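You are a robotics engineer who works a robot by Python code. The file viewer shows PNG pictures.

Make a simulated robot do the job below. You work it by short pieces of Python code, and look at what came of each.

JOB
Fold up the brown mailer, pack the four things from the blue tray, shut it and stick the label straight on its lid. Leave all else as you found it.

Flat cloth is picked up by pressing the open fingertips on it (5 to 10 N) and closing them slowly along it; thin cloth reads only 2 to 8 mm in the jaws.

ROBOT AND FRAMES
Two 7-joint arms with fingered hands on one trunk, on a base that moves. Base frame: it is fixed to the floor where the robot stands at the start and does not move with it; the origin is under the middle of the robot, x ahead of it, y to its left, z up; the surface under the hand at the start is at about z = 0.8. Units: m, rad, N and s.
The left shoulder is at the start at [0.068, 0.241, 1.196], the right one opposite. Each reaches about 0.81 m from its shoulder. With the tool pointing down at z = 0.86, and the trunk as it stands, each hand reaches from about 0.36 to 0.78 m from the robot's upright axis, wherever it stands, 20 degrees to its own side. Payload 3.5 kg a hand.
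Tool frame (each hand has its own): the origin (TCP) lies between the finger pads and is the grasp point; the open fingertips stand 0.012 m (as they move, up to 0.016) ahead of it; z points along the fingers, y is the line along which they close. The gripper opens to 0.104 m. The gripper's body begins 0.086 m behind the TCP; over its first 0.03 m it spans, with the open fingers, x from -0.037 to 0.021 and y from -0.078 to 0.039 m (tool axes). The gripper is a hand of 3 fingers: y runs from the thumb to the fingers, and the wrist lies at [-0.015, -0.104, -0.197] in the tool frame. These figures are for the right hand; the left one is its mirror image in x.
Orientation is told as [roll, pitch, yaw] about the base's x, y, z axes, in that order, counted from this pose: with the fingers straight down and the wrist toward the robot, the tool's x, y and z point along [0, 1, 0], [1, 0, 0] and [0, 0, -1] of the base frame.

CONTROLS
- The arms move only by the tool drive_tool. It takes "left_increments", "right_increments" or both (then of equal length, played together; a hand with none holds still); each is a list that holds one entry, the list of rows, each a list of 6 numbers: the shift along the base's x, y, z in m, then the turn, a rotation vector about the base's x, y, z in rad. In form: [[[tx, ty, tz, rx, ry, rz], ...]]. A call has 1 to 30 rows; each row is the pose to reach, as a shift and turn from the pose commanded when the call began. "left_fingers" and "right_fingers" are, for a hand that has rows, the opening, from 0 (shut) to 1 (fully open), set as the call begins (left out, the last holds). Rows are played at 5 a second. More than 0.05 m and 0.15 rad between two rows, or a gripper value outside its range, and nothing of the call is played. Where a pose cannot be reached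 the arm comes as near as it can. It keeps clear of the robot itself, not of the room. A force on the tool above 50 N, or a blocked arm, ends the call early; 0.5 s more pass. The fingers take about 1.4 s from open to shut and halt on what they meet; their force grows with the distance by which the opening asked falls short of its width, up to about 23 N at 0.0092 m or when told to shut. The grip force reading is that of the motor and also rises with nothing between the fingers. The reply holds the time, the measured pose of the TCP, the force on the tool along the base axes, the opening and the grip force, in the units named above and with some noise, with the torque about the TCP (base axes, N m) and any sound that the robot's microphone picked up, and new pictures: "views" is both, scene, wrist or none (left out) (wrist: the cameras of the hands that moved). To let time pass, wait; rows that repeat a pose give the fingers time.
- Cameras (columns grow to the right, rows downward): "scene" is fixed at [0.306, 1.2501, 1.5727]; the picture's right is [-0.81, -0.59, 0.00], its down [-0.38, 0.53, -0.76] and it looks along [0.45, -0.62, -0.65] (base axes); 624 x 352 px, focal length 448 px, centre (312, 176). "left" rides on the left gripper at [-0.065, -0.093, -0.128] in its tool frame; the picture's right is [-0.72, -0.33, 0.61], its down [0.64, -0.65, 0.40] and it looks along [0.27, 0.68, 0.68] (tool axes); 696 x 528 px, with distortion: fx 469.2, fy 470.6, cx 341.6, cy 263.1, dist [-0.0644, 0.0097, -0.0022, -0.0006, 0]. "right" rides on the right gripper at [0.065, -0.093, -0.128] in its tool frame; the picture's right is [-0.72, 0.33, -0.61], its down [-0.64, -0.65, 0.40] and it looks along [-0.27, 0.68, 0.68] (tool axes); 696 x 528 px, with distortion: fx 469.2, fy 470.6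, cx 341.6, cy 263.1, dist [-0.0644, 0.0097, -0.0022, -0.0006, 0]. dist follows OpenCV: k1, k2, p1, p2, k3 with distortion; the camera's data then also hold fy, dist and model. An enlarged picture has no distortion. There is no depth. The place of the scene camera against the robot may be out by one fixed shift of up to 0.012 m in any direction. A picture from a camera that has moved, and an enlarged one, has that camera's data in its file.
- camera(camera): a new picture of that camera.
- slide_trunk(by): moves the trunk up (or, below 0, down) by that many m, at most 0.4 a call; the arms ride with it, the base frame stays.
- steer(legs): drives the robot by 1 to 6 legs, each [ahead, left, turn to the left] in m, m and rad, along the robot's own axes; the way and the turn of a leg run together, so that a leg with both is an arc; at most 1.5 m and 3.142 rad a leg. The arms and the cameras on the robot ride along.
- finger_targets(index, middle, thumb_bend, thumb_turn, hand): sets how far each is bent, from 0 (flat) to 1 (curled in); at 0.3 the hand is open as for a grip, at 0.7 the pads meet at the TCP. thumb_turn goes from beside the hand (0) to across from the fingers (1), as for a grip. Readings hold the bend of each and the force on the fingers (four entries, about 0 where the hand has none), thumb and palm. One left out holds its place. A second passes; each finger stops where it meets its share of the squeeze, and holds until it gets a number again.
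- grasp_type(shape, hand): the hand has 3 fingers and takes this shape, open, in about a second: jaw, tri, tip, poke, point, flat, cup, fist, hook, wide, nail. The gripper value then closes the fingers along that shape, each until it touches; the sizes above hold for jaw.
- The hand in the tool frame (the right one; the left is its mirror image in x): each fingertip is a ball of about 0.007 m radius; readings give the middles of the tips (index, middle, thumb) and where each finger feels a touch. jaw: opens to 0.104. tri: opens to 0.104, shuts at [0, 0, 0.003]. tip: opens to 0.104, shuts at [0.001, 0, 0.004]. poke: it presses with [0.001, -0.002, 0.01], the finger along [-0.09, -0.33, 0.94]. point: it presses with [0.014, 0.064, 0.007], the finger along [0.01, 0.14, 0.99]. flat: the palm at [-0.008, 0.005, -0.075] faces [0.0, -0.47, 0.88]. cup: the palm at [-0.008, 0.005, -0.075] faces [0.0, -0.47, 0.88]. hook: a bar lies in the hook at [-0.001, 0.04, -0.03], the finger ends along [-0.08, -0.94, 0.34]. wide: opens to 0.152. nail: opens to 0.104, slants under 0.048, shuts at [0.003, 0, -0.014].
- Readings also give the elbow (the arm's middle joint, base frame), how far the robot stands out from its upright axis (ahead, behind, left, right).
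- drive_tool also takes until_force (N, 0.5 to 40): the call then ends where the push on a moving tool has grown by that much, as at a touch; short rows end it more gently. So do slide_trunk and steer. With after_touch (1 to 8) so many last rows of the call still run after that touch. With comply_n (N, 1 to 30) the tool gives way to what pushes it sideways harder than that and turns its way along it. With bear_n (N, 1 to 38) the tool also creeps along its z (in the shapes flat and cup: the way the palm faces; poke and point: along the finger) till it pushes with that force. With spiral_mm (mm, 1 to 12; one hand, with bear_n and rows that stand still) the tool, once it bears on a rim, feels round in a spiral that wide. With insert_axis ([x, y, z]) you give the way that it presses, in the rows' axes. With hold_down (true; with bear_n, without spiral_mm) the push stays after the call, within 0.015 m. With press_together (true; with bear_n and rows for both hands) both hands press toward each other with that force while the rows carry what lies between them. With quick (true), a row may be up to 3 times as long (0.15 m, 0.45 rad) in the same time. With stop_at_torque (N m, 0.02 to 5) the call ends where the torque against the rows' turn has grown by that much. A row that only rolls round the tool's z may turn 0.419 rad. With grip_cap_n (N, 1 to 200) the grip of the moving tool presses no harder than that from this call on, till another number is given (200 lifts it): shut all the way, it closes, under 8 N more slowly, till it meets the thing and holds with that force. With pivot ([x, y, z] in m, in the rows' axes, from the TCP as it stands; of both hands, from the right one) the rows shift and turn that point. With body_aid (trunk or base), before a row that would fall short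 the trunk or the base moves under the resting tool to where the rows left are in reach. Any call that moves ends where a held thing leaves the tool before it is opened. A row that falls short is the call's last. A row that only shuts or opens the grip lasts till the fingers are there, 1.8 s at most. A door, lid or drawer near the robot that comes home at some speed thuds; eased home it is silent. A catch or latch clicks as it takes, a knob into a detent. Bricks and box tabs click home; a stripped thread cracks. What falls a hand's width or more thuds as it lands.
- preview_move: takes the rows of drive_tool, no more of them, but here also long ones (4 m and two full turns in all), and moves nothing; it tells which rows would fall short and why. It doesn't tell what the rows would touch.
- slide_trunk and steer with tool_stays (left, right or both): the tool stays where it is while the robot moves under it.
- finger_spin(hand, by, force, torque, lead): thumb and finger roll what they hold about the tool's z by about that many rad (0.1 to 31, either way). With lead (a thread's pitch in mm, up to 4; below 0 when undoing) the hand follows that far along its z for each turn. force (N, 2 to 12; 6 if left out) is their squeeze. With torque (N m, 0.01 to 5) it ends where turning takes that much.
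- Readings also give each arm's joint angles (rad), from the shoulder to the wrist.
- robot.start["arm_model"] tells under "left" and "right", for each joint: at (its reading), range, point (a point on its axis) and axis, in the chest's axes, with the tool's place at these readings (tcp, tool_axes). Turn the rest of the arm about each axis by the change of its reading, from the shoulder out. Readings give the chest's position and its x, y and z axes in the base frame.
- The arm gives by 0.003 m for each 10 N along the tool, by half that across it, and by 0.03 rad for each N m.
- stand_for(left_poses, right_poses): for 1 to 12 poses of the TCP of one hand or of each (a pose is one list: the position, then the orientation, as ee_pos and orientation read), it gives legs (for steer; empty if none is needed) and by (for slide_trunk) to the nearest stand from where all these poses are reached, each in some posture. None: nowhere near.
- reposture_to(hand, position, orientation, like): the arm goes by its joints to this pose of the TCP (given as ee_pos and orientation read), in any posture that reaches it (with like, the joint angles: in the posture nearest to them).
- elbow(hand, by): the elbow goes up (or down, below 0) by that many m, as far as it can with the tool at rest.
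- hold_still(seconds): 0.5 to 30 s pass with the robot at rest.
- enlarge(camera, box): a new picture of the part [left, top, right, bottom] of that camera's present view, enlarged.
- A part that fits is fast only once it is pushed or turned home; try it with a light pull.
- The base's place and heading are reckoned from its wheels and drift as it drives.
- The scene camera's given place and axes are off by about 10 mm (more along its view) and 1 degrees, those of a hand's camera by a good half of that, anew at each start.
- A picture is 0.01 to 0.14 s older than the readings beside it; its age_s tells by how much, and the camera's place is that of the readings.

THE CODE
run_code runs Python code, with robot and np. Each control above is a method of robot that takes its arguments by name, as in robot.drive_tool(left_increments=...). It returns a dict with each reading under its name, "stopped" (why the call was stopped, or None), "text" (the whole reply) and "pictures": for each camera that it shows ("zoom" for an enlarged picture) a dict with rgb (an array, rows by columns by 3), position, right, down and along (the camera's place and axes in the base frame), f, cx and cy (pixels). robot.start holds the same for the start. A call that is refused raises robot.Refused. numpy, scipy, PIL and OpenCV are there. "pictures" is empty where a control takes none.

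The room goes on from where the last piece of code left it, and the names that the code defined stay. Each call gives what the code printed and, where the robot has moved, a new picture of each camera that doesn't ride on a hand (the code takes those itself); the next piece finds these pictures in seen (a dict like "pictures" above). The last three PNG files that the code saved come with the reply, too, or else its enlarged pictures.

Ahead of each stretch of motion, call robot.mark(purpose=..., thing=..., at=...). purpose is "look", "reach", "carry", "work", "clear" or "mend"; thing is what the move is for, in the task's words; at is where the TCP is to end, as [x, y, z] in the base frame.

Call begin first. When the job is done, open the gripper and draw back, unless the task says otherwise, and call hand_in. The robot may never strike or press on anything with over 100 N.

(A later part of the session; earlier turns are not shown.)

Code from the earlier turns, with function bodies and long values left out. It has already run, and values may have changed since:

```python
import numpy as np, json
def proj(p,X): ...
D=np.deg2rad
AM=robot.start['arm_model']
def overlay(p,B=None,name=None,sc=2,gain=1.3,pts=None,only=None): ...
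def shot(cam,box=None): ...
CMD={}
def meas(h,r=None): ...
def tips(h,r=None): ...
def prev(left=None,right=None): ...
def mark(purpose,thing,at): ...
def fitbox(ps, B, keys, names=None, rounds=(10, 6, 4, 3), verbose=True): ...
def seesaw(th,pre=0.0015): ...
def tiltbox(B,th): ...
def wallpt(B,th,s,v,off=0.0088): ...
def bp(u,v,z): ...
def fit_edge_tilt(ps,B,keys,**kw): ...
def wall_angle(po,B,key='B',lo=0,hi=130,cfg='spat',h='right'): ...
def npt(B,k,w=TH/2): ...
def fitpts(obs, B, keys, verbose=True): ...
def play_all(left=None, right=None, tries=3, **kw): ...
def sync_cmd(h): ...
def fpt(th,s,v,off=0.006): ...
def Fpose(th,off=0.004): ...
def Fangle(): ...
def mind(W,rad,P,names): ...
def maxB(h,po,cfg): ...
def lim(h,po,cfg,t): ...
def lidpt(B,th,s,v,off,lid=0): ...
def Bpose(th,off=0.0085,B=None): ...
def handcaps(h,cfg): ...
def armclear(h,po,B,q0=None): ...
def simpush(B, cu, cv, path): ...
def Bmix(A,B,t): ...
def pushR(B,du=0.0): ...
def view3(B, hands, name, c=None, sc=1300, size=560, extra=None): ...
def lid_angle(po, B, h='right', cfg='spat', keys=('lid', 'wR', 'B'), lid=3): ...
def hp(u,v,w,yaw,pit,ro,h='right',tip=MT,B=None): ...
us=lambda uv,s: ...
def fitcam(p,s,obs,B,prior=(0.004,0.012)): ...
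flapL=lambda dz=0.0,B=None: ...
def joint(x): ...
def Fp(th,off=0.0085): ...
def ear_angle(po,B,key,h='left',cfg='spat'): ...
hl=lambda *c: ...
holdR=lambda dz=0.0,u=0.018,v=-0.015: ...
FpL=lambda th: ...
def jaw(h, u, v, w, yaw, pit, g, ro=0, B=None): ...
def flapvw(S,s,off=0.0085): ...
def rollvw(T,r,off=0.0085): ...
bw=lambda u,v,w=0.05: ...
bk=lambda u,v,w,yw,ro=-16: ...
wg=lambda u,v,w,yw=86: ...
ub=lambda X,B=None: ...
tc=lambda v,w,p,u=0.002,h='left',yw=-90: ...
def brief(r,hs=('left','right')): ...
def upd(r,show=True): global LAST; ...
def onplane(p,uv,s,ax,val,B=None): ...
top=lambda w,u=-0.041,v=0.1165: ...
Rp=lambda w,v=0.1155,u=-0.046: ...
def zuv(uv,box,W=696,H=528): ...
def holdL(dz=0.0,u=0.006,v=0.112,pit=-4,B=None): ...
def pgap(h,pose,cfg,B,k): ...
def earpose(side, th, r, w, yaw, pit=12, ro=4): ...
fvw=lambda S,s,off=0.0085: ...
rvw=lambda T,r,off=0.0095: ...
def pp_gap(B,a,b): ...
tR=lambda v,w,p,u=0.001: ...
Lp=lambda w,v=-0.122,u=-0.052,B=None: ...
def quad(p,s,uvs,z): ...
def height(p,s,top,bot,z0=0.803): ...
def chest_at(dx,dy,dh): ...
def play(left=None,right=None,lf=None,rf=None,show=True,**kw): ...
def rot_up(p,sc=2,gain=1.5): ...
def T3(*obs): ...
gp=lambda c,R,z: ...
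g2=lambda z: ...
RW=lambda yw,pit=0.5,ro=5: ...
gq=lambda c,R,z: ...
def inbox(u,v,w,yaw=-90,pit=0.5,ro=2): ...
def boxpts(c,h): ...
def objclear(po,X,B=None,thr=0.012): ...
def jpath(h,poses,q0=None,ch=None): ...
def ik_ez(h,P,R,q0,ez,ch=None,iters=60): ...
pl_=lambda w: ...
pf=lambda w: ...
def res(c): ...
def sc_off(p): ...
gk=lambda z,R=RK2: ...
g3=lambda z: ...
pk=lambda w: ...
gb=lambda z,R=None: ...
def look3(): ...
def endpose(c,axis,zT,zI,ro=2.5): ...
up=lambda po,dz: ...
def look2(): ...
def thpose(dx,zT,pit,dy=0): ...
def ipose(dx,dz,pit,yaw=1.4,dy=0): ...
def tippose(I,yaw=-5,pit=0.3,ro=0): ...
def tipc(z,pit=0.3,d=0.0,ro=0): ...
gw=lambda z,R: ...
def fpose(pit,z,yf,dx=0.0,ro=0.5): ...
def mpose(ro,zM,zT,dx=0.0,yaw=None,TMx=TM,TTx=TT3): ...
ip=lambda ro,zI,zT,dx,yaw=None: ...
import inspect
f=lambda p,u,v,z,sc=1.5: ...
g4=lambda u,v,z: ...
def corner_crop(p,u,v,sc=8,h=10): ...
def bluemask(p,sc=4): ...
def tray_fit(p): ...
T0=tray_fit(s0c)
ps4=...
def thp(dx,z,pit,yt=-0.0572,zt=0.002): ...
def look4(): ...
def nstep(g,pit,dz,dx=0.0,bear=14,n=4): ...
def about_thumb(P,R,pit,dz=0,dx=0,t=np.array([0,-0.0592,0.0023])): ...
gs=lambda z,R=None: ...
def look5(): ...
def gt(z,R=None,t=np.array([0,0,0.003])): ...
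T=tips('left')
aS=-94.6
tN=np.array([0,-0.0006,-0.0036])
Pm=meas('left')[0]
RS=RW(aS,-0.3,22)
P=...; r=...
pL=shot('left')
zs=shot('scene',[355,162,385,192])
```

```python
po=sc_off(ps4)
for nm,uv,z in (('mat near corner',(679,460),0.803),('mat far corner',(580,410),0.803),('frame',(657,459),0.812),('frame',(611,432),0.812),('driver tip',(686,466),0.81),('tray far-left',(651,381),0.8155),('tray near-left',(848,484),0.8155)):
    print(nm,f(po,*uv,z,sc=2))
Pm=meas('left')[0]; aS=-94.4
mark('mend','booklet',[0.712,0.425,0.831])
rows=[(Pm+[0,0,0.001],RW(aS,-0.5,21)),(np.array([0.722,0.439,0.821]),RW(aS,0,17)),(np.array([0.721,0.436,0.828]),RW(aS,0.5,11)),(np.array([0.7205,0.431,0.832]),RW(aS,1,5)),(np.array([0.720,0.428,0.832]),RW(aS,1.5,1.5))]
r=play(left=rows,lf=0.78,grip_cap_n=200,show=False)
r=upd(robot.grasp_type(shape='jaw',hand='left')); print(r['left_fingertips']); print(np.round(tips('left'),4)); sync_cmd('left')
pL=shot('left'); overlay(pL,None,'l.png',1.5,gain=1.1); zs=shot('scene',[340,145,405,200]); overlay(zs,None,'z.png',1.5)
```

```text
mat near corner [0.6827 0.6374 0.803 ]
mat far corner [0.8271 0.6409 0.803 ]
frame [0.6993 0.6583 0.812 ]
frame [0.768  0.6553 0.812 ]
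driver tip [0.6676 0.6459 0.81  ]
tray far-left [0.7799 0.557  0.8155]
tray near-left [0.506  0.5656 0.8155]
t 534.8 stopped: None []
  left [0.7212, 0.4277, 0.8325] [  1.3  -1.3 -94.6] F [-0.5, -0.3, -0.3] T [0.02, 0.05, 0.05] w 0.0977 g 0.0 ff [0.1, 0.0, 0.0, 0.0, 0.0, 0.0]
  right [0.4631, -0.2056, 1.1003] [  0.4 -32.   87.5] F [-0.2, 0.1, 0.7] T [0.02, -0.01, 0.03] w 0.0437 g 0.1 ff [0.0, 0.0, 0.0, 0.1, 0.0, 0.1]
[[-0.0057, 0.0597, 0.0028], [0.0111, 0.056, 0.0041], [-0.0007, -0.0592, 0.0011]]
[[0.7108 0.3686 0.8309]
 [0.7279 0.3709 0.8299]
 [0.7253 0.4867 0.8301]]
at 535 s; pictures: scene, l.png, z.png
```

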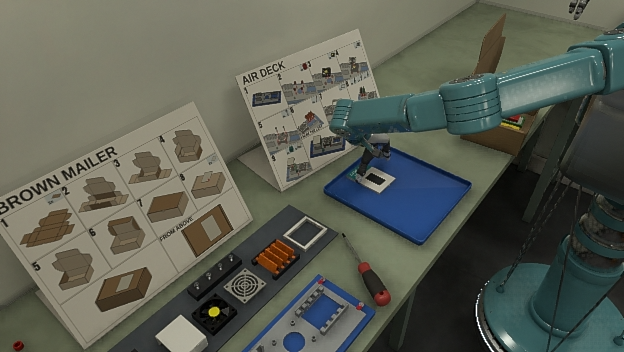

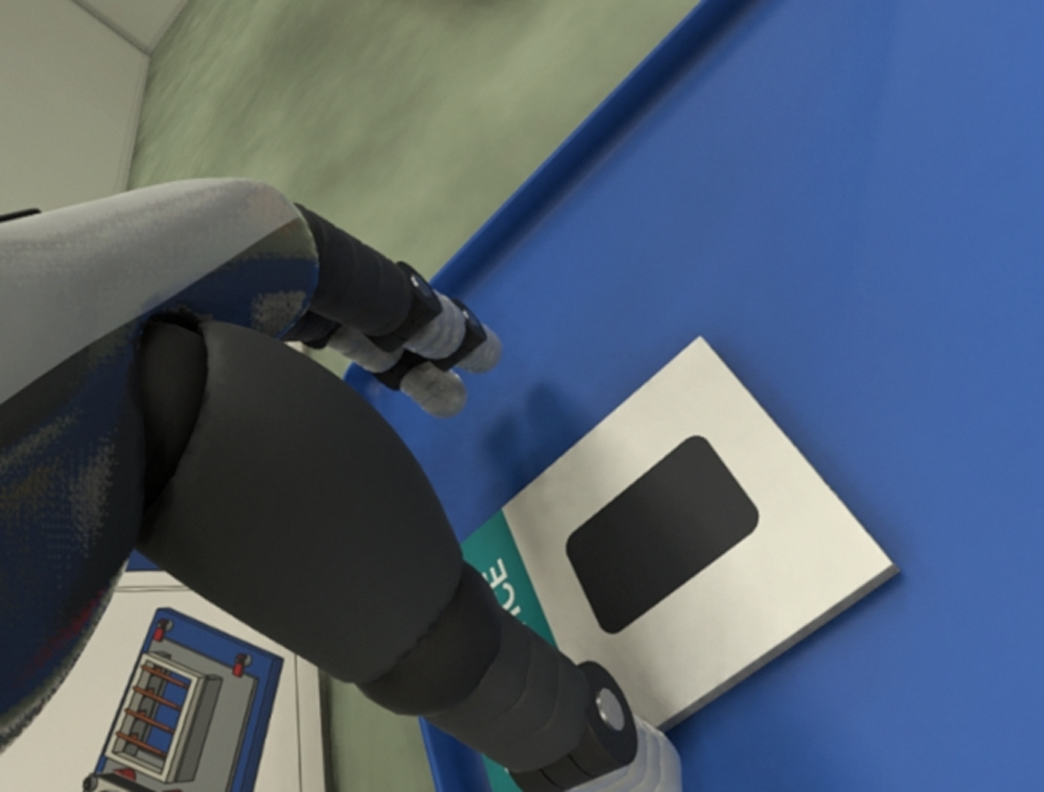

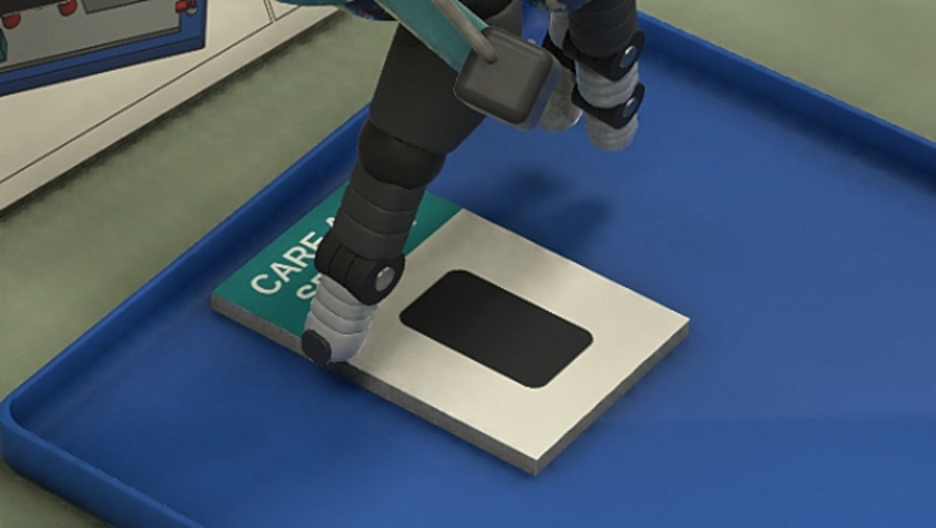

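```python
NR,NL,E1,E2=f(pL,700,337,0.8098),f(pL,893,565,0.8098),f(pL,505,508,0.8098),f(pL,672,712,0.8098); print(NR,NL,E1,E2)
zo=sc_off(zs); NLs,NRs,FLs=f(zo,537,459,0.8098),f(zo,689,319,0.8098),f(zo,212,294,0.8098); print('scene',NLs,NRs,FLs,(NLs+FLs)/2)
ang=np.degrees(np.arctan2(*(E1-NR+E2-NL+FLs-NLs)[[1,0]])); eb=np.array([np.cos(D(ang)),np.sin(D(ang)),0]); nb=np.array([-eb[1],eb[0],0]); aS=ang-90
Lmid=(NL+eb*0.0525+(NLs+FLs)/2)/2*[1,1,0]; print(ang,Lmid)
tT=np.array([-0.0005,-0.0592,0.0015])
def thq(dn,z,pit,da=0.0,t=None,ro=1.5):
    R=RW(aS,pit,ro); return (Lmid+nb*dn+eb*da+[0,0,z]-R@(tT if t is None else t),R)
mark('reach','booklet',thq(0.0085,0.809,5)[0])
r=play(left=[thq(0.011,0.824,3),thq(0.0105,0.817,4.2),thq(0.0095,0.8128,4.5),thq(0.0078,0.8120,4.8)],show=False); print(np.round(tips('left'),4),r['left_finger forces'])
r=play(left=[thq(0.0078,0.809,5.3)]*3,bear_n=13); print(np.round(tips('left'),4),r['left_fingertips']); sync_cmd('left'); P,R=CMD['left']
r=play(left=[(P,RW(aS,5.3,1.5))]*8,lf=0.64,grip_cap_n=6); print(np.round(tips('left'),4),r['left_fingertips'])
pL=shot('left'); overlay(pL,None,'l.png',1.5,gain=1.1); zs=shot('scene',[340,145,405,200]); overlay(zs,None,'z.png',1.5)
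```

```text
[0.6656 0.4065 0.8098] [0.6705 0.4794 0.8098] [0.7369 0.4021 0.8098] [0.7237 0.4748 0.8098]
scene [0.6684 0.4783 0.8098] [0.6637 0.4048 0.8098] [0.7734 0.473  0.8098] [0.7209 0.4757 0.8098]
-3.5654543475505602 [0.7219 0.4759 0.    ]
[[0.7107 0.3659 0.821 ]
 [0.7273 0.3652 0.8202]
 [0.7224 0.484  0.813 ]] [0.0, 0.0, 0.0, 0.0, 0.1, 0.0]
t 537.3 stopped: None [('left_mean force', [-1.29, -2.46, 14.22]), ('right_mean force', [-0.14, -0.15, -0.17])]
  extra: ['left_touch: [-, -, [-0.0035, -0.0672, 0.006]]']
  left [0.7201, 0.423, 0.8156] [  1.3  -4.2 -93. ] F [-0.5, -1.7, 12.8] T [0.85, -0.04, 0.03] w 0.0984 g 0.1 ff [0.1, 0.1, 0.0, 0.1, 12.8, 0.0]
  right [0.4618, -0.2063, 1.1] [  0.3 -32.   87.5] F [0.0, 0.2, -0.5] T [0.01, 0.01, 0.01] w 0.0437 g 0.1 ff [0.0, 0.0, 0.0, 0.0, 0.0, 0.0]
[[0.7113 0.3636 0.817 ]
 [0.7279 0.363  0.8162]
 [0.7243 0.4842 0.8105]] [[-0.0057, 0.0597, 0.0028], [0.0109, 0.0594, 0.004], [0.0009, -0.0615, 0.0006]]
t 539.6 stopped: None [('left_mean force', [-0.77, 4.56, 16.93]), ('right_mean force', [0.01, -0.08, 0.09])]
  extra: ['left_touch: [[-0.0062, 0.033, 0.0083], -, [-0.0027, -0.0533, 0.0102]]']
  left [0.7213, 0.4266, 0.8172] [  1.7  -3.  -93.7] F [-0.3, 3.8, 17.1] T [0.98, 0.04, 0.0] w 0.0692 g 4.9 ff [0.3, 0.0, 0.0, 0.1, 18.1, 0.1]
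  right [0.4615, -0.206, 1.1004] [  0.3 -32.   87.5] F [-0.1, -0.4, -0.5] T [-0.07, -0.01, -0.01] w 0.0437 g 0.0 ff [0.1, 0.0, 0.0, 0.0, 0.1, 0.1]
[[0.7139 0.3892 0.8156]
 [0.7293 0.386  0.8161]
 [0.7252 0.4735 0.811 ]] [[-0.0051, 0.0377, 0.0035], [0.0105, 0.0399, 0.0035], [0.0008, -0.0473, 0.0037]]
at 540 s; pictures: scene, l.png, z.png
```

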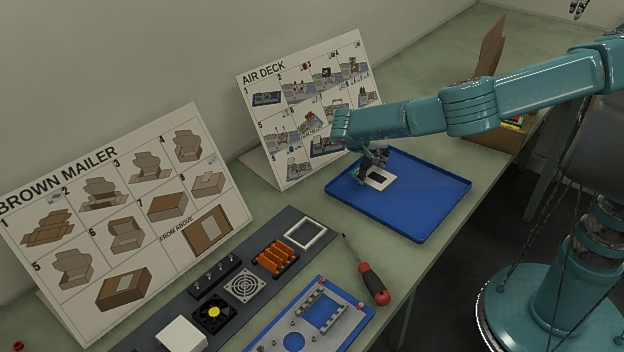

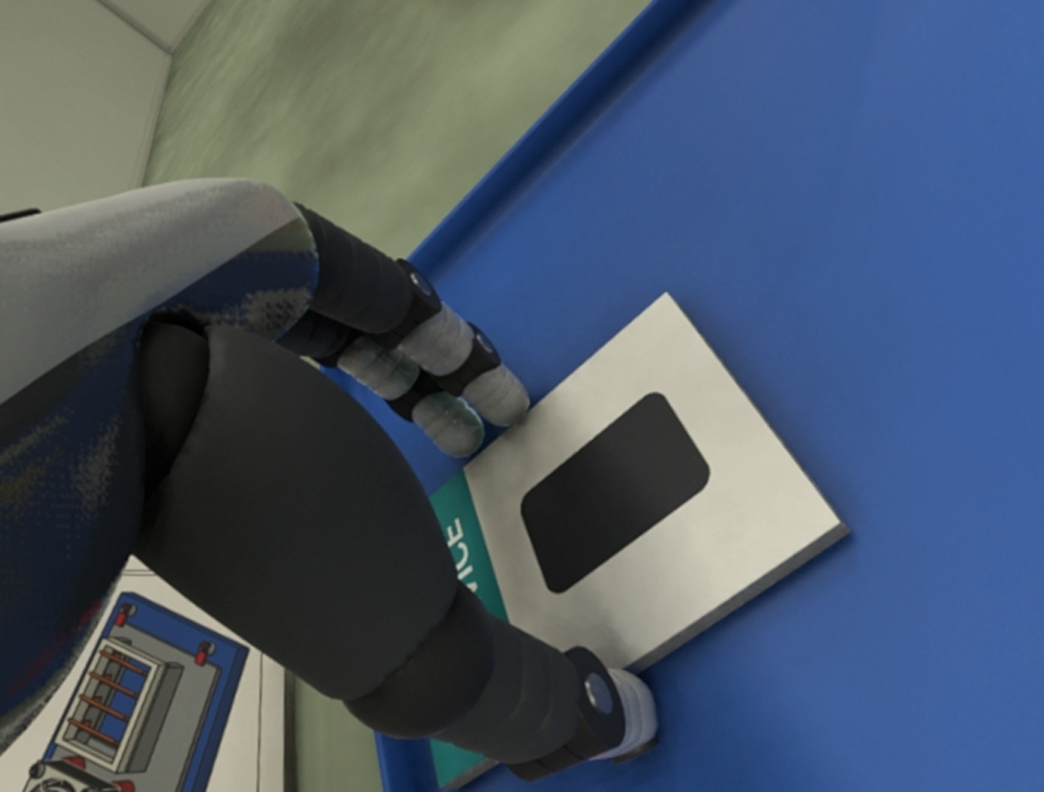

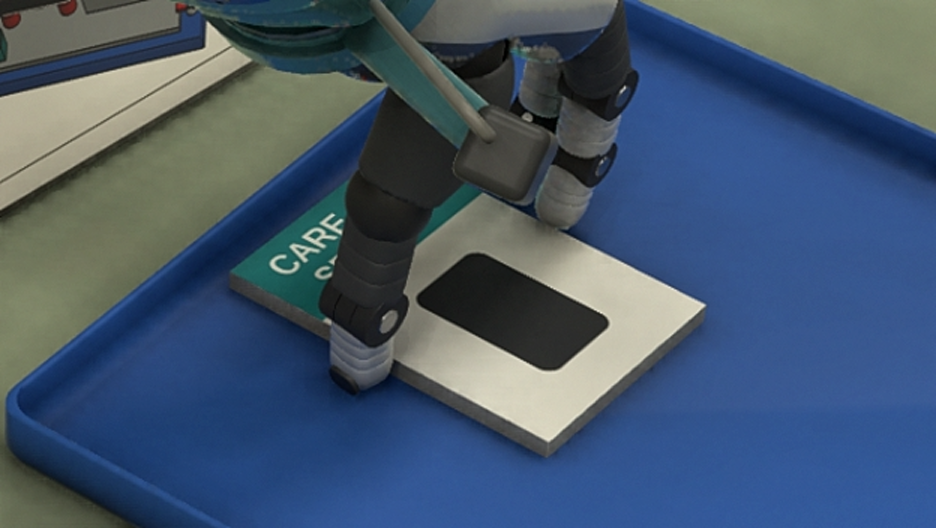

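```python
P,R=CMD['left']
def piv(po,t,pit,ro=1.5,d=(0,0,0)):
    P,R=po; Rn=RW(aS,pit,ro); return (P+R@t-Rn@t+np.array(d,float),Rn)
tT=np.array([0,-0.047,0.003])
p1=piv((P,R),tT,2.9,d=(0,0,0.001))
r=play(left=[p1]*2,show=False); print(np.round(tips('left'),4),r['left_finger forces'])
r=play(left=[p1]*4,lf=0.56,grip_cap_n=7); print(np.round(tips('left'),4),r['left_fingertips'])
pL=shot('left'); overlay(pL,None,'l.png',1.5,gain=1.1); zs=shot('scene',[355,158,390,192]); overlay(zs,None,'z.png',1.5)
```

```text
[[0.7123 0.3878 0.8107]
 [0.7289 0.3861 0.8117]
 [0.7241 0.4735 0.8104]] [1.8, 0.4, 0.0, 0.1, 14.2, 0.0]
t 541.4 stopped: None [('left_mean force', [-0.55, 4.21, 15.03]), ('right_mean force', [-0.05, -0.09, 0.19])]
  extra: ['left_touch: [[-0.0062, 0.0335, 0.0067], [0.0115, 0.0331, 0.0069], [-0.0028, -0.0503, 0.0087]]']
  left [0.7211, 0.4263, 0.8143] [  1.9  -1.1 -93.6] F [-0.9, 3.1, 15.0] T [0.75, 0.0, 0.04] w 0.0681 g 7.0 ff [2.4, 0.9, 0.0, 0.0, 16.9, 0.0]
  right [0.4616, -0.206, 1.1005] [  0.3 -32.   87.5] F [-1.1, 0.0, -1.0] T [0.0, -0.01, -0.02] w 0.0437 g 0.2 ff [0.0, 0.0, 0.1, 0.1, 0.1, 0.1]
[[0.7125 0.3884 0.8117]
 [0.7292 0.3868 0.8118]
 [0.7245 0.4732 0.8107]] [[-0.0063, 0.0383, 0.0032], [0.0105, 0.0388, 0.0036], [0.0003, -0.0471, 0.0027]]
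at 541 s; pictures: scene, l.png, z.png
```

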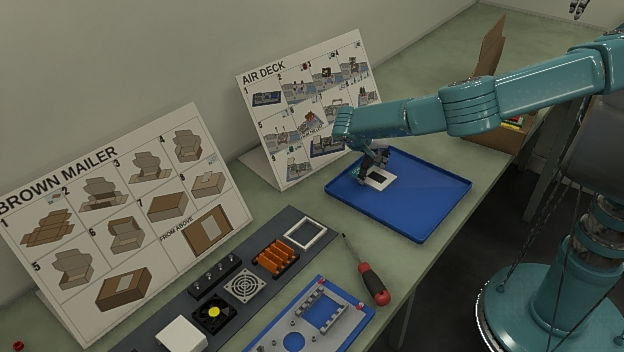

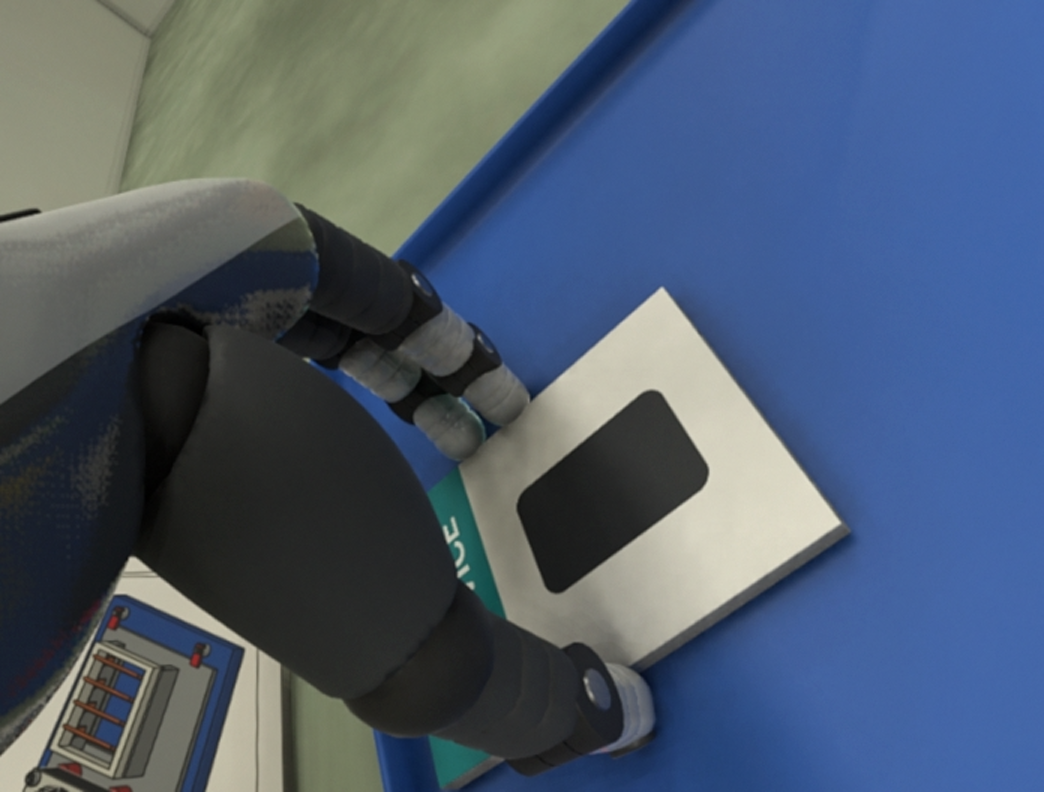

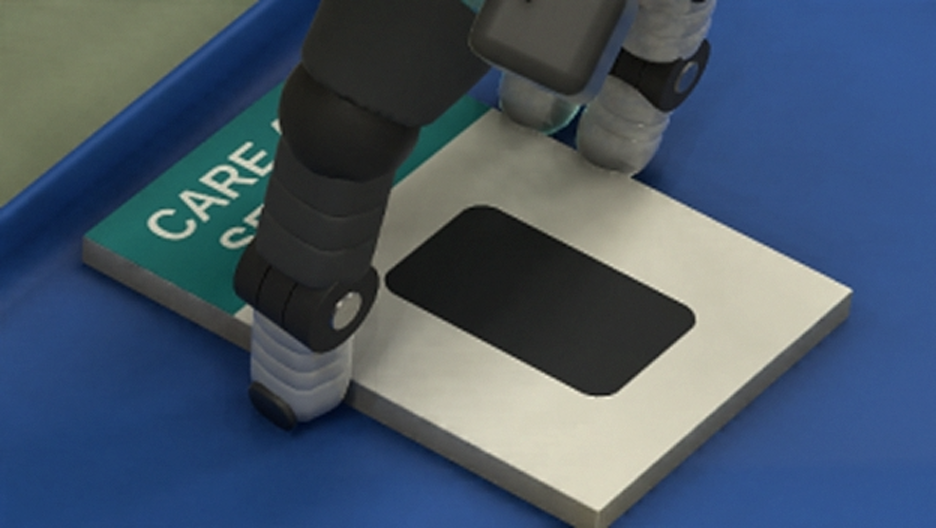

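```python
Pm,Rm=meas('left'); tF=np.array([0.002,0.0385,0.0034]); F0=Pm+Rm@tF; print(F0)
def fp(pit,dn=0.0,da=0.0,z=0.8122,ro=1.5):
    R=RW(aS,pit,ro); return (np.array([F0[0],F0[1],z])+nb*dn+eb*da-R@tF,R)
mark('work','booklet',fp(-6)[0])
r=play(left=[fp(1.0,-0.0008,z=0.8112),fp(-1.5,-0.0008),fp(-4.5,-0.0008),fp(-6.5,-0.0008)]); print(np.round(tips('left'),4),r['left_fingertips'])
pL=shot('left'); overlay(pL,None,'l.png',1.5,gain=1.1); zs=shot('scene',[355,158,390,192]); overlay(zs,None,'z.png',1.5)
```

```text
[0.7208 0.3877 0.8117]
t 543.4 stopped: None []
  extra: ['left_touch: [[-0.0058, 0.032, 0.0072], [0.0113, 0.0325, 0.0077], [0.0063, -0.0412, 0.0109]]']
  left [0.7211, 0.4242, 0.8215] [  1.6   6.6 -93.8] F [0.7, 0.8, 3.8] T [-0.11, 0.0, 0.0] w 0.0601 g 4.6 ff [1.7, 2.2, 0.0, 0.0, 3.7, 0.0]
  right [0.4635, -0.2067, 1.0997] [  0.3 -32.   87.5] F [-0.2, 0.0, 0.7] T [-0.02, -0.01, 0.01] w 0.0437 g 0.0 ff [0.0, 0.0, 0.0, 0.0, 0.0, 0.0]
[[0.7128 0.3888 0.8138]
 [0.7299 0.3869 0.8143]
 [0.7229 0.4626 0.8229]] [[-0.006, 0.0365, 0.0033], [0.0112, 0.0372, 0.0032], [-0.0008, -0.0383, 0.003]]
at 543 s; pictures: scene, l.png, z.png
```

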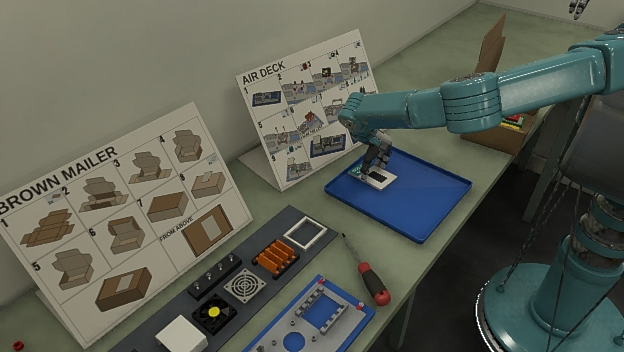

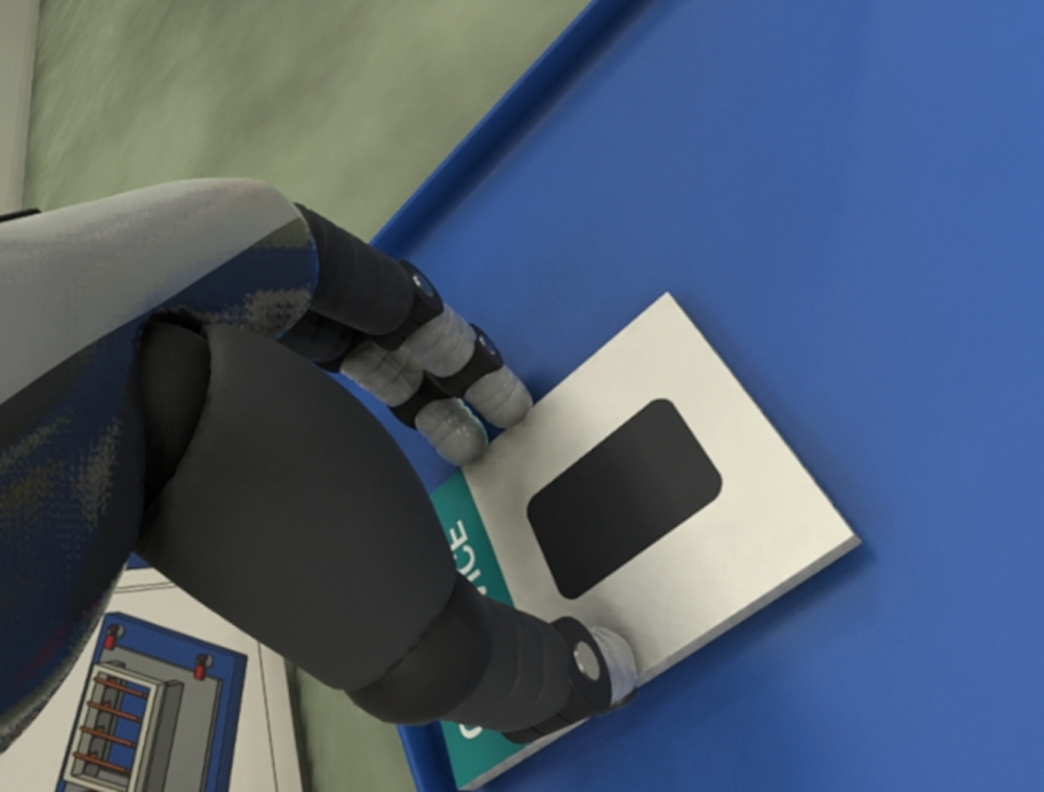

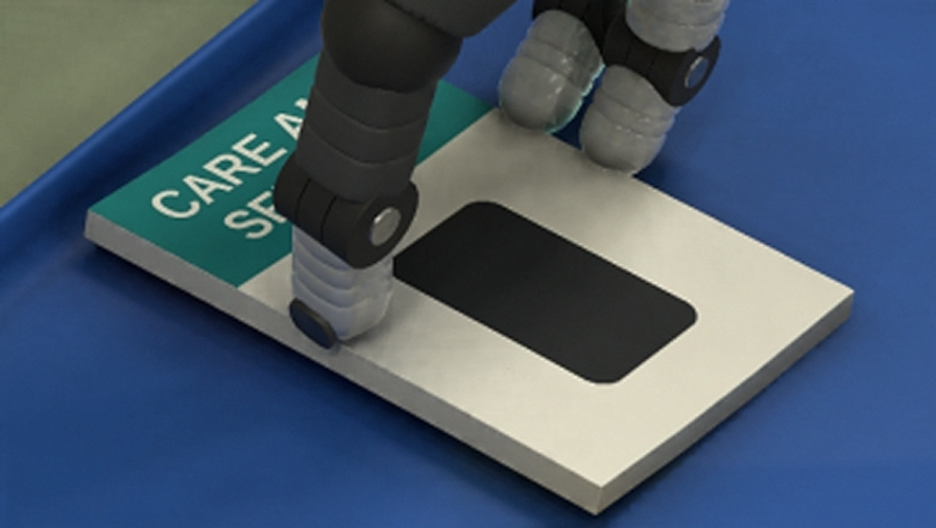

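```python
zt=shot('scene',[320,170,400,235]); overlay(zt,None,'z.png',1.5); ps5=shot('scene'); print((tray_fit(ps5)-T0).round(4))
print(zt['rgb'].shape)
rows=[fp(-10,0.006,-0.001,0.8128),fp(-14,0.030,-0.006,0.8128),fp(-16,0.062,-0.013,0.8128),fp(-16,0.092,-0.019,0.8128),fp(-16,0.110,-0.022,0.8128)]
prev(left=rows)
```

```text
[[ 0.0069 -0.0053]
 [ 0.0066 -0.0006]
 [ 0.003  -0.0009]]
(352, 624, 3)
every row is in reach
left fingertips at the last pose, as now bent (base frame): [[0.698, 0.501, 0.812], [0.715, 0.5, 0.813], [0.709, 0.572, 0.835]]
at 543 s; pictures: scene, z.png
```

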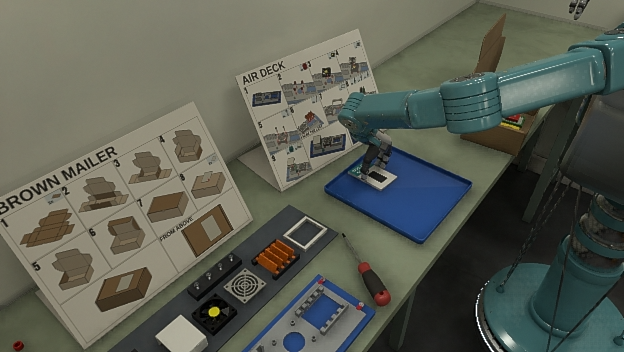

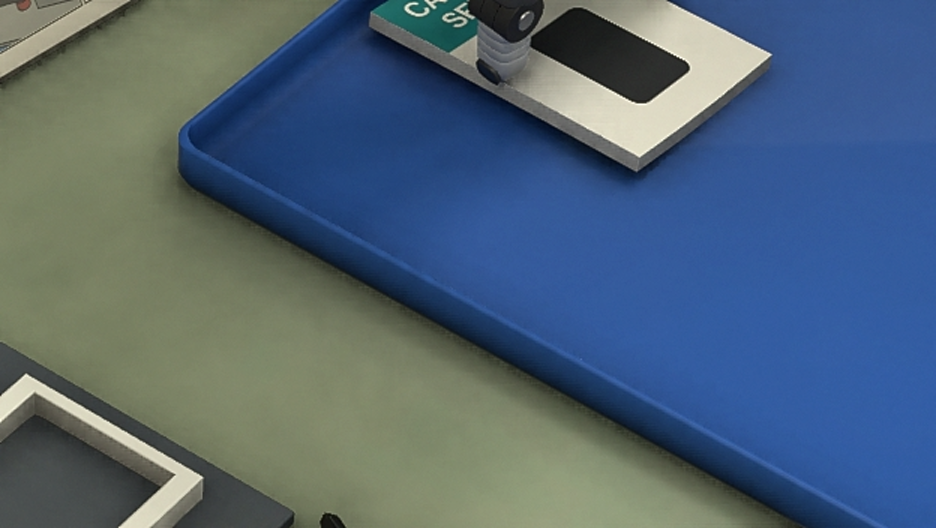

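```python
zo=sc_off(zt); RA,RB=f(zo,300,207,0.8155),f(zo,700,428,0.8155); print('rim top',RA,RB,'outer foot',f(zo,300,247,0.80),f(zo,700,470,0.80))
rimy=np.interp(0.70,[RB[0],RA[0]],[RB[1],RA[1]]); dn=rimy+0.024-0.4665; print(rimy,dn)
if 0.095<dn<0.125:
    rows=[fp(-9.5,0.05*dn,-0.001,0.8128),fp(-13.5,0.27*dn,-0.006,0.8128),fp(-16,0.56*dn,-0.013,0.8128),fp(-16.5,0.84*dn,-0.019,0.8128),fp(-16.5,dn,-0.022,0.8128)]
    mark('work','booklet',rows[-1][0])
    r=play(left=rows,lf=0.51,grip_cap_n=7.5); print(np.round(tips('left'),4),r['left_fingertips'])
pL=shot('left'); overlay(pL,None,'l.png',1.5,gain=1.1); zs=shot('scene',[320,165,385,220]); overlay(zs,None,'z.png',1.5)
```

```text
rim top [0.7409 0.552  0.8155] [0.5974 0.5609 0.8155] outer foot [0.7397 0.5527 0.8   ] [0.5952 0.5615 0.8   ]
0.5545366550522648 0.11203665505226479
t 544.4 stopped: stopped in row 3 (left hand): the held thing left the tool; the commanded pose is now the measured one []
  extra: ['stopped in row 3 (left hand): the held thing left the tool; the commanded pose is now the measured one']
  left [0.721, 0.4358, 0.822] [  1.3  10.8 -93.8] F [0.2, -0.6, 0.8] T [0.02, 0.03, -0.03] w 0.052 g 0.1 ff [0.0, 0.0, 0.0, 0.0, 0.0, 0.1]
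  right [0.4624, -0.2059, 1.0999] [  0.4 -32.   87.5] F [0.4, 0.4, 0.1] T [0.01, -0.01, -0.01] w 0.0437 g 0.0 ff [0.0, 0.1, 0.0, 0.1, 0.0, 0.1]
[[0.7134 0.4037 0.8111]
 [0.7299 0.4031 0.8125]
 [0.7227 0.47   0.8254]] [[-0.0056, 0.034, 0.0045], [0.011, 0.0332, 0.0036], [-0.0006, -0.0343, 0.0031]]
at 544 s; pictures: scene, l.png, z.png
```

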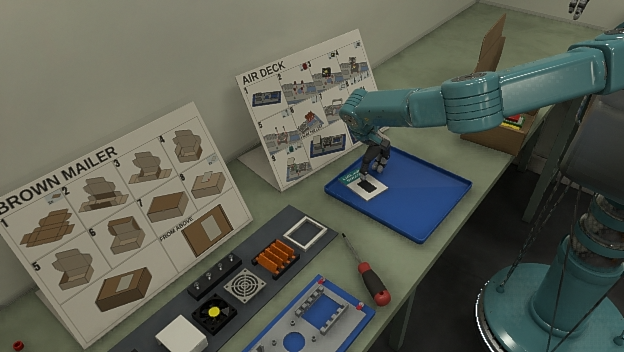

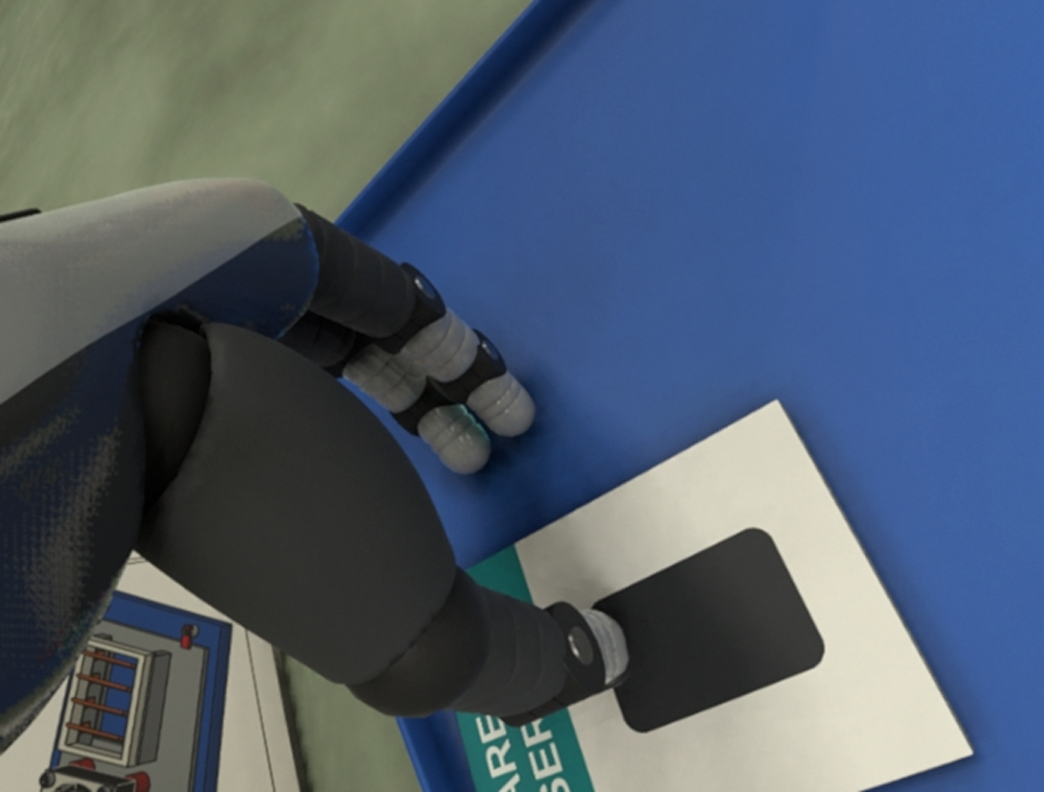

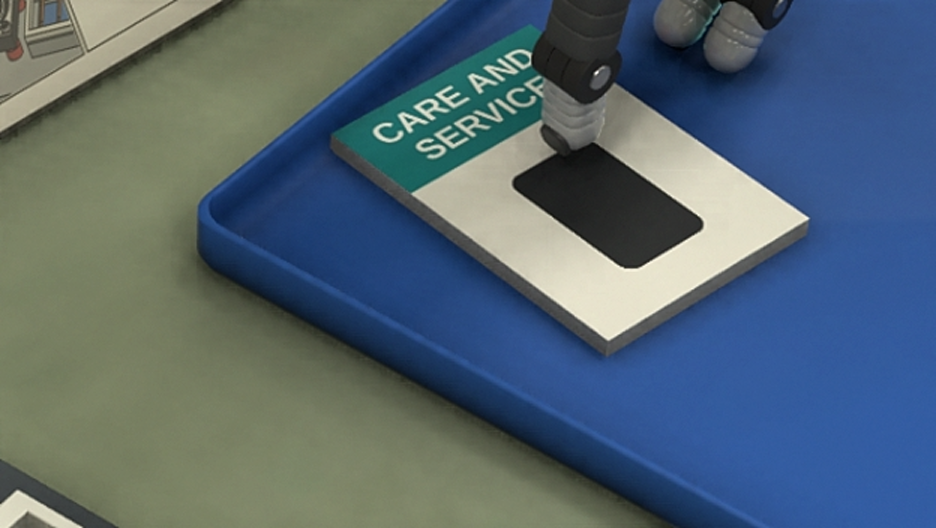

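```python
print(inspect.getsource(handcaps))
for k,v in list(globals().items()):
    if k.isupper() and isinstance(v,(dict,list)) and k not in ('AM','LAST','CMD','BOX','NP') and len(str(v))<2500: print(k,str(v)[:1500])
print(AM['left']['range'])
zr=shot('right',[320,250,450,350]); overlay(zr,None,'r.png',1.5,gain=1.4)
ps=shot('scene'); Tr=tips('right'); print(proj(ps,Tr[0])[0])
zs=shot('scene',[560,0,600,28]); overlay(zs,None,'z.png',1.5)
```

```text
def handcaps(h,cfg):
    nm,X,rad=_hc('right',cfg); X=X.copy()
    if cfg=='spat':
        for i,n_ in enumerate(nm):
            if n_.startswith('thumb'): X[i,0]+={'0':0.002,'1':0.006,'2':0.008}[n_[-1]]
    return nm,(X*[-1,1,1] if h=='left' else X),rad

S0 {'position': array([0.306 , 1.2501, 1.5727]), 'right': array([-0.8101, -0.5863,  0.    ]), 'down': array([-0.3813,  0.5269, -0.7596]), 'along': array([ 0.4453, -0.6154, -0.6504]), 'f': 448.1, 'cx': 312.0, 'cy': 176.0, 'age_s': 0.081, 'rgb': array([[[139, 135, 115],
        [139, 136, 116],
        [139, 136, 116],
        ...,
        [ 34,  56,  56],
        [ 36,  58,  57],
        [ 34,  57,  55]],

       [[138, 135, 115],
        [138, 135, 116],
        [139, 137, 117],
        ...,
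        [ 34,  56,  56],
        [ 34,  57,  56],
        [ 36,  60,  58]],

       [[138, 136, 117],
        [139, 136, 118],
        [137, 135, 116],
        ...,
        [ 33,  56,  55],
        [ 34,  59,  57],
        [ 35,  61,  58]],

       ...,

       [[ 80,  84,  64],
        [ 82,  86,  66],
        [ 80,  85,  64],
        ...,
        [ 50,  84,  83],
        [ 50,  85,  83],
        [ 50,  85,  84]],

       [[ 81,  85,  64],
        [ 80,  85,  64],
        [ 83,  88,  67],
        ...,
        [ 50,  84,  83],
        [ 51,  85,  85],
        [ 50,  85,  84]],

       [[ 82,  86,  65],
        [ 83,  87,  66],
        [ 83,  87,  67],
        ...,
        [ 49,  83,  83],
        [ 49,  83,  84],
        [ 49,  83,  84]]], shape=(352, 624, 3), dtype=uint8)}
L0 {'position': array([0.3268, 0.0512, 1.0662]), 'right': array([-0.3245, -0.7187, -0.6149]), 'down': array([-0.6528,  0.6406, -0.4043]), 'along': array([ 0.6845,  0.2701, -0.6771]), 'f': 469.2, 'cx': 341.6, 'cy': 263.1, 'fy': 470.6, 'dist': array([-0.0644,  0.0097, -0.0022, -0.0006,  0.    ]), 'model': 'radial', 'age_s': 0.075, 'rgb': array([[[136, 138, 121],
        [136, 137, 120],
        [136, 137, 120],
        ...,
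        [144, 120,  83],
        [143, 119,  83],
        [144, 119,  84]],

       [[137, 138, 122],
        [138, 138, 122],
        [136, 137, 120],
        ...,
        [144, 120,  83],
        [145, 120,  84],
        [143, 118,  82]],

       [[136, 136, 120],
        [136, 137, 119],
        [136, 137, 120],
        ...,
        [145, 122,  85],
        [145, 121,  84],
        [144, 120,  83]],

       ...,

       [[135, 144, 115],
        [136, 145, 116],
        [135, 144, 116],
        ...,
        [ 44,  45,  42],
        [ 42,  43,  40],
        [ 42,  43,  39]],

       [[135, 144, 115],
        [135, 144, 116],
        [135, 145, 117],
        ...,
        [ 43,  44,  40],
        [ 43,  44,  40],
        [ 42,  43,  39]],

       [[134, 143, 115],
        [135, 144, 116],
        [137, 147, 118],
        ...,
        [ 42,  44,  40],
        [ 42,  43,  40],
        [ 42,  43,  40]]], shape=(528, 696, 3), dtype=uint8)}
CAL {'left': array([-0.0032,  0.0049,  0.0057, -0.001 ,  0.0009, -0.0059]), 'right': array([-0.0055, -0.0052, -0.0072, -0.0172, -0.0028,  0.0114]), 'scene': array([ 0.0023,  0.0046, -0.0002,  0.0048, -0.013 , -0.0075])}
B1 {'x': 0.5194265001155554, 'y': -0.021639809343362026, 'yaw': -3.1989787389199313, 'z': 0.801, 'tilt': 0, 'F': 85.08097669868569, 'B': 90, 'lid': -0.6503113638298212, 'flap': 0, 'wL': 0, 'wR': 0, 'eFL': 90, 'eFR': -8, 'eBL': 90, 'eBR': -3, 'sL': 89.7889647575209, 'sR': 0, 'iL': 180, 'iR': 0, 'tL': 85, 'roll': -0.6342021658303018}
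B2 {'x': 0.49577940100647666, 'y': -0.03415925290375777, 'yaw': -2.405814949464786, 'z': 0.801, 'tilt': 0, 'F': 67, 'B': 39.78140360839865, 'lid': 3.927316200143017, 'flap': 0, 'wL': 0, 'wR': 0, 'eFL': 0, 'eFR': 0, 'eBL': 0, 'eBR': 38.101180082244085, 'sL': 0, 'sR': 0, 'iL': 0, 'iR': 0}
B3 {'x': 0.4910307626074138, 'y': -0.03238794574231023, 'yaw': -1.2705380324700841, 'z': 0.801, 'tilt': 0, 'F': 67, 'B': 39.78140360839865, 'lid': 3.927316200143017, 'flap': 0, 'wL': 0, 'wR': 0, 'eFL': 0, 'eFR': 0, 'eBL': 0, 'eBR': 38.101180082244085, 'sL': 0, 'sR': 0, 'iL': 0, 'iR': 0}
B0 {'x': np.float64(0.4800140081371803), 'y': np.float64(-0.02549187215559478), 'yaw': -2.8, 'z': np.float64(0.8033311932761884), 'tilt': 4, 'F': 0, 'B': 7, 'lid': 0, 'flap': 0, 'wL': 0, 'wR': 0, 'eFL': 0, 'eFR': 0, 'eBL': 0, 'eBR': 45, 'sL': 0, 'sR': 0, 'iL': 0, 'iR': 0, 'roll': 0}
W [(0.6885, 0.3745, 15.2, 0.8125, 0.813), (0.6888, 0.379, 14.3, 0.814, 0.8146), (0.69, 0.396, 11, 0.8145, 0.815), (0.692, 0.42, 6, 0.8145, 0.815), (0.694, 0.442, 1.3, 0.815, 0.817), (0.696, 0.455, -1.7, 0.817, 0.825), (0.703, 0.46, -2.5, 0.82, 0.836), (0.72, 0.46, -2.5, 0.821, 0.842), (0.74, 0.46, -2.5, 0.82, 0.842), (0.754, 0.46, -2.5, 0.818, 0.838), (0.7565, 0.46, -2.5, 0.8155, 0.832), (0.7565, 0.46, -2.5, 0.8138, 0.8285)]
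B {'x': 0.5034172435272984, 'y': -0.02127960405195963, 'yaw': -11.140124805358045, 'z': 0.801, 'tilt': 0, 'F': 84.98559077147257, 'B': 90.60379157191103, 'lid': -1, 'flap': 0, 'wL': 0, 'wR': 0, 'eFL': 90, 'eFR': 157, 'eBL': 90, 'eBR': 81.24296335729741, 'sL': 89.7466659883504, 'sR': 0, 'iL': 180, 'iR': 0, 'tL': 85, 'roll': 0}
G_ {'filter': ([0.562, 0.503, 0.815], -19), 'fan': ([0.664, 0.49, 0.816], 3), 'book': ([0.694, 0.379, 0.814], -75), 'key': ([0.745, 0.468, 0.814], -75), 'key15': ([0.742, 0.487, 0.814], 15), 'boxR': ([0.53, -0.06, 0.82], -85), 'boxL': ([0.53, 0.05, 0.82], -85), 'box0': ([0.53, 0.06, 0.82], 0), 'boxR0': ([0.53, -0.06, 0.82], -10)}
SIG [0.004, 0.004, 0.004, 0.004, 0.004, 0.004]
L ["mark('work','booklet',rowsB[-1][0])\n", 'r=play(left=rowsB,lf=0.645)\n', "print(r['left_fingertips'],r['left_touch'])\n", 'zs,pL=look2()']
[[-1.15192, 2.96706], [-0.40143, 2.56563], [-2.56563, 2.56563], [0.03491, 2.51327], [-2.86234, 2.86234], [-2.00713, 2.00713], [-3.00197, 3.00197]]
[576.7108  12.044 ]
at 544 s; pictures: r.png, z.png
```

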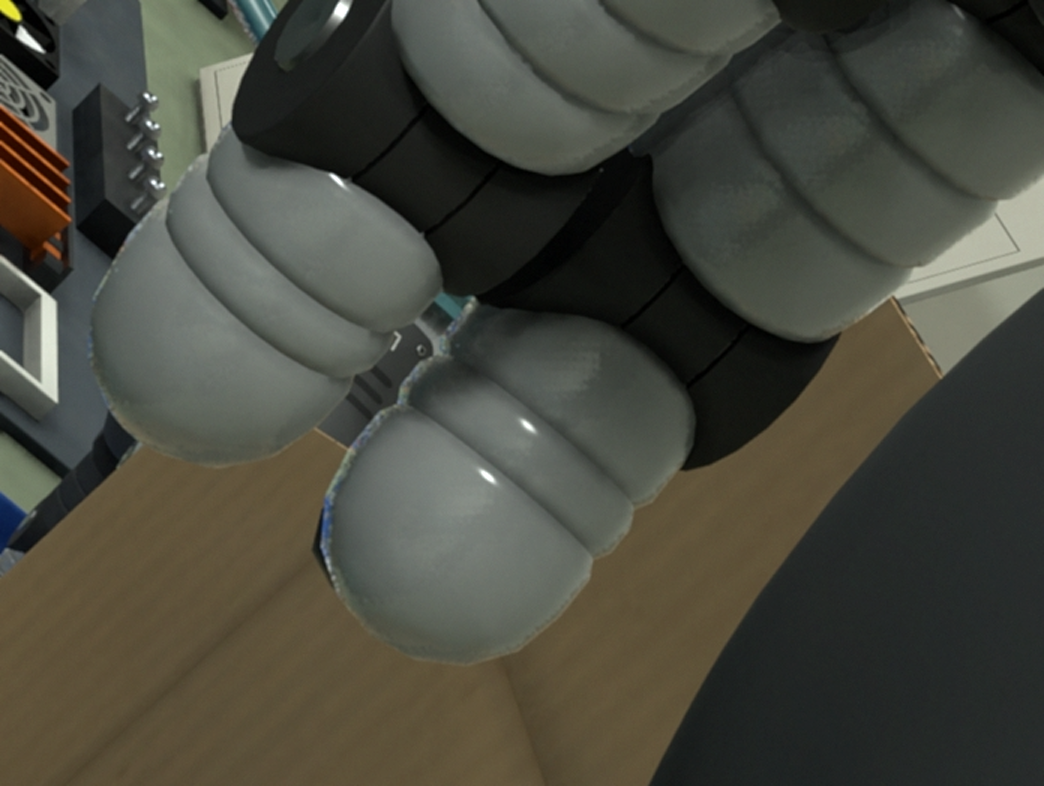

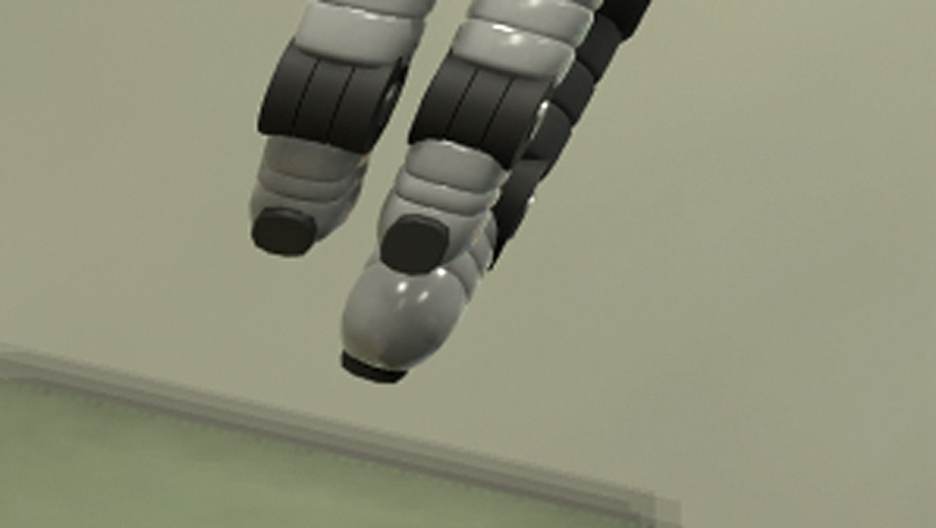

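```python
nm,X,rad=handcaps('right','spat')
for n_ in dict.fromkeys(nm):
    i=[k for k,a in enumerate(nm) if a==n_]; print(n_,X[i[0]].round(4),X[i[-1]].round(4),rad[i[0]].round(4))
```

```text
index0 [ 0.011  0.03  -0.078] [ 0.012  0.062 -0.048] 0.009
index1 [ 0.012  0.062 -0.048] [ 0.012  0.08  -0.032] 0.008
index2 [ 0.012  0.08  -0.032] [ 0.0122  0.0924 -0.0203] 0.0072
middle0 [-0.011  0.032 -0.082] [-0.011  0.072 -0.052] 0.009
middle1 [-0.011  0.072 -0.052] [-0.011  0.093 -0.033] 0.008
middle2 [-0.011  0.093 -0.033] [-0.011  0.106 -0.02 ] 0.0072
thumb0 [ 0.017 -0.03  -0.095] [ 0.0375 -0.0116 -0.068 ] 0.018
thumb1 [ 0.0415 -0.0116 -0.068 ] [ 0.047  0.018 -0.048] 0.012
thumb2 [ 0.049  0.018 -0.048] [ 0.042  0.038 -0.042] 0.009
palm [-0.012  0.02  -0.088] [ 0.008 -0.05  -0.125] 0.018
flange [-0.012 -0.06  -0.15 ] [-0.012 -0.06  -0.15 ] 0.04
wrist [-0.015 -0.104 -0.197] [-0.015 -0.104 -0.197] 0.042
cam [ 0.067 -0.1   -0.136] [ 0.067 -0.1   -0.136] 0.023
at 544 s; pictures: none, as the robot has not moved
```

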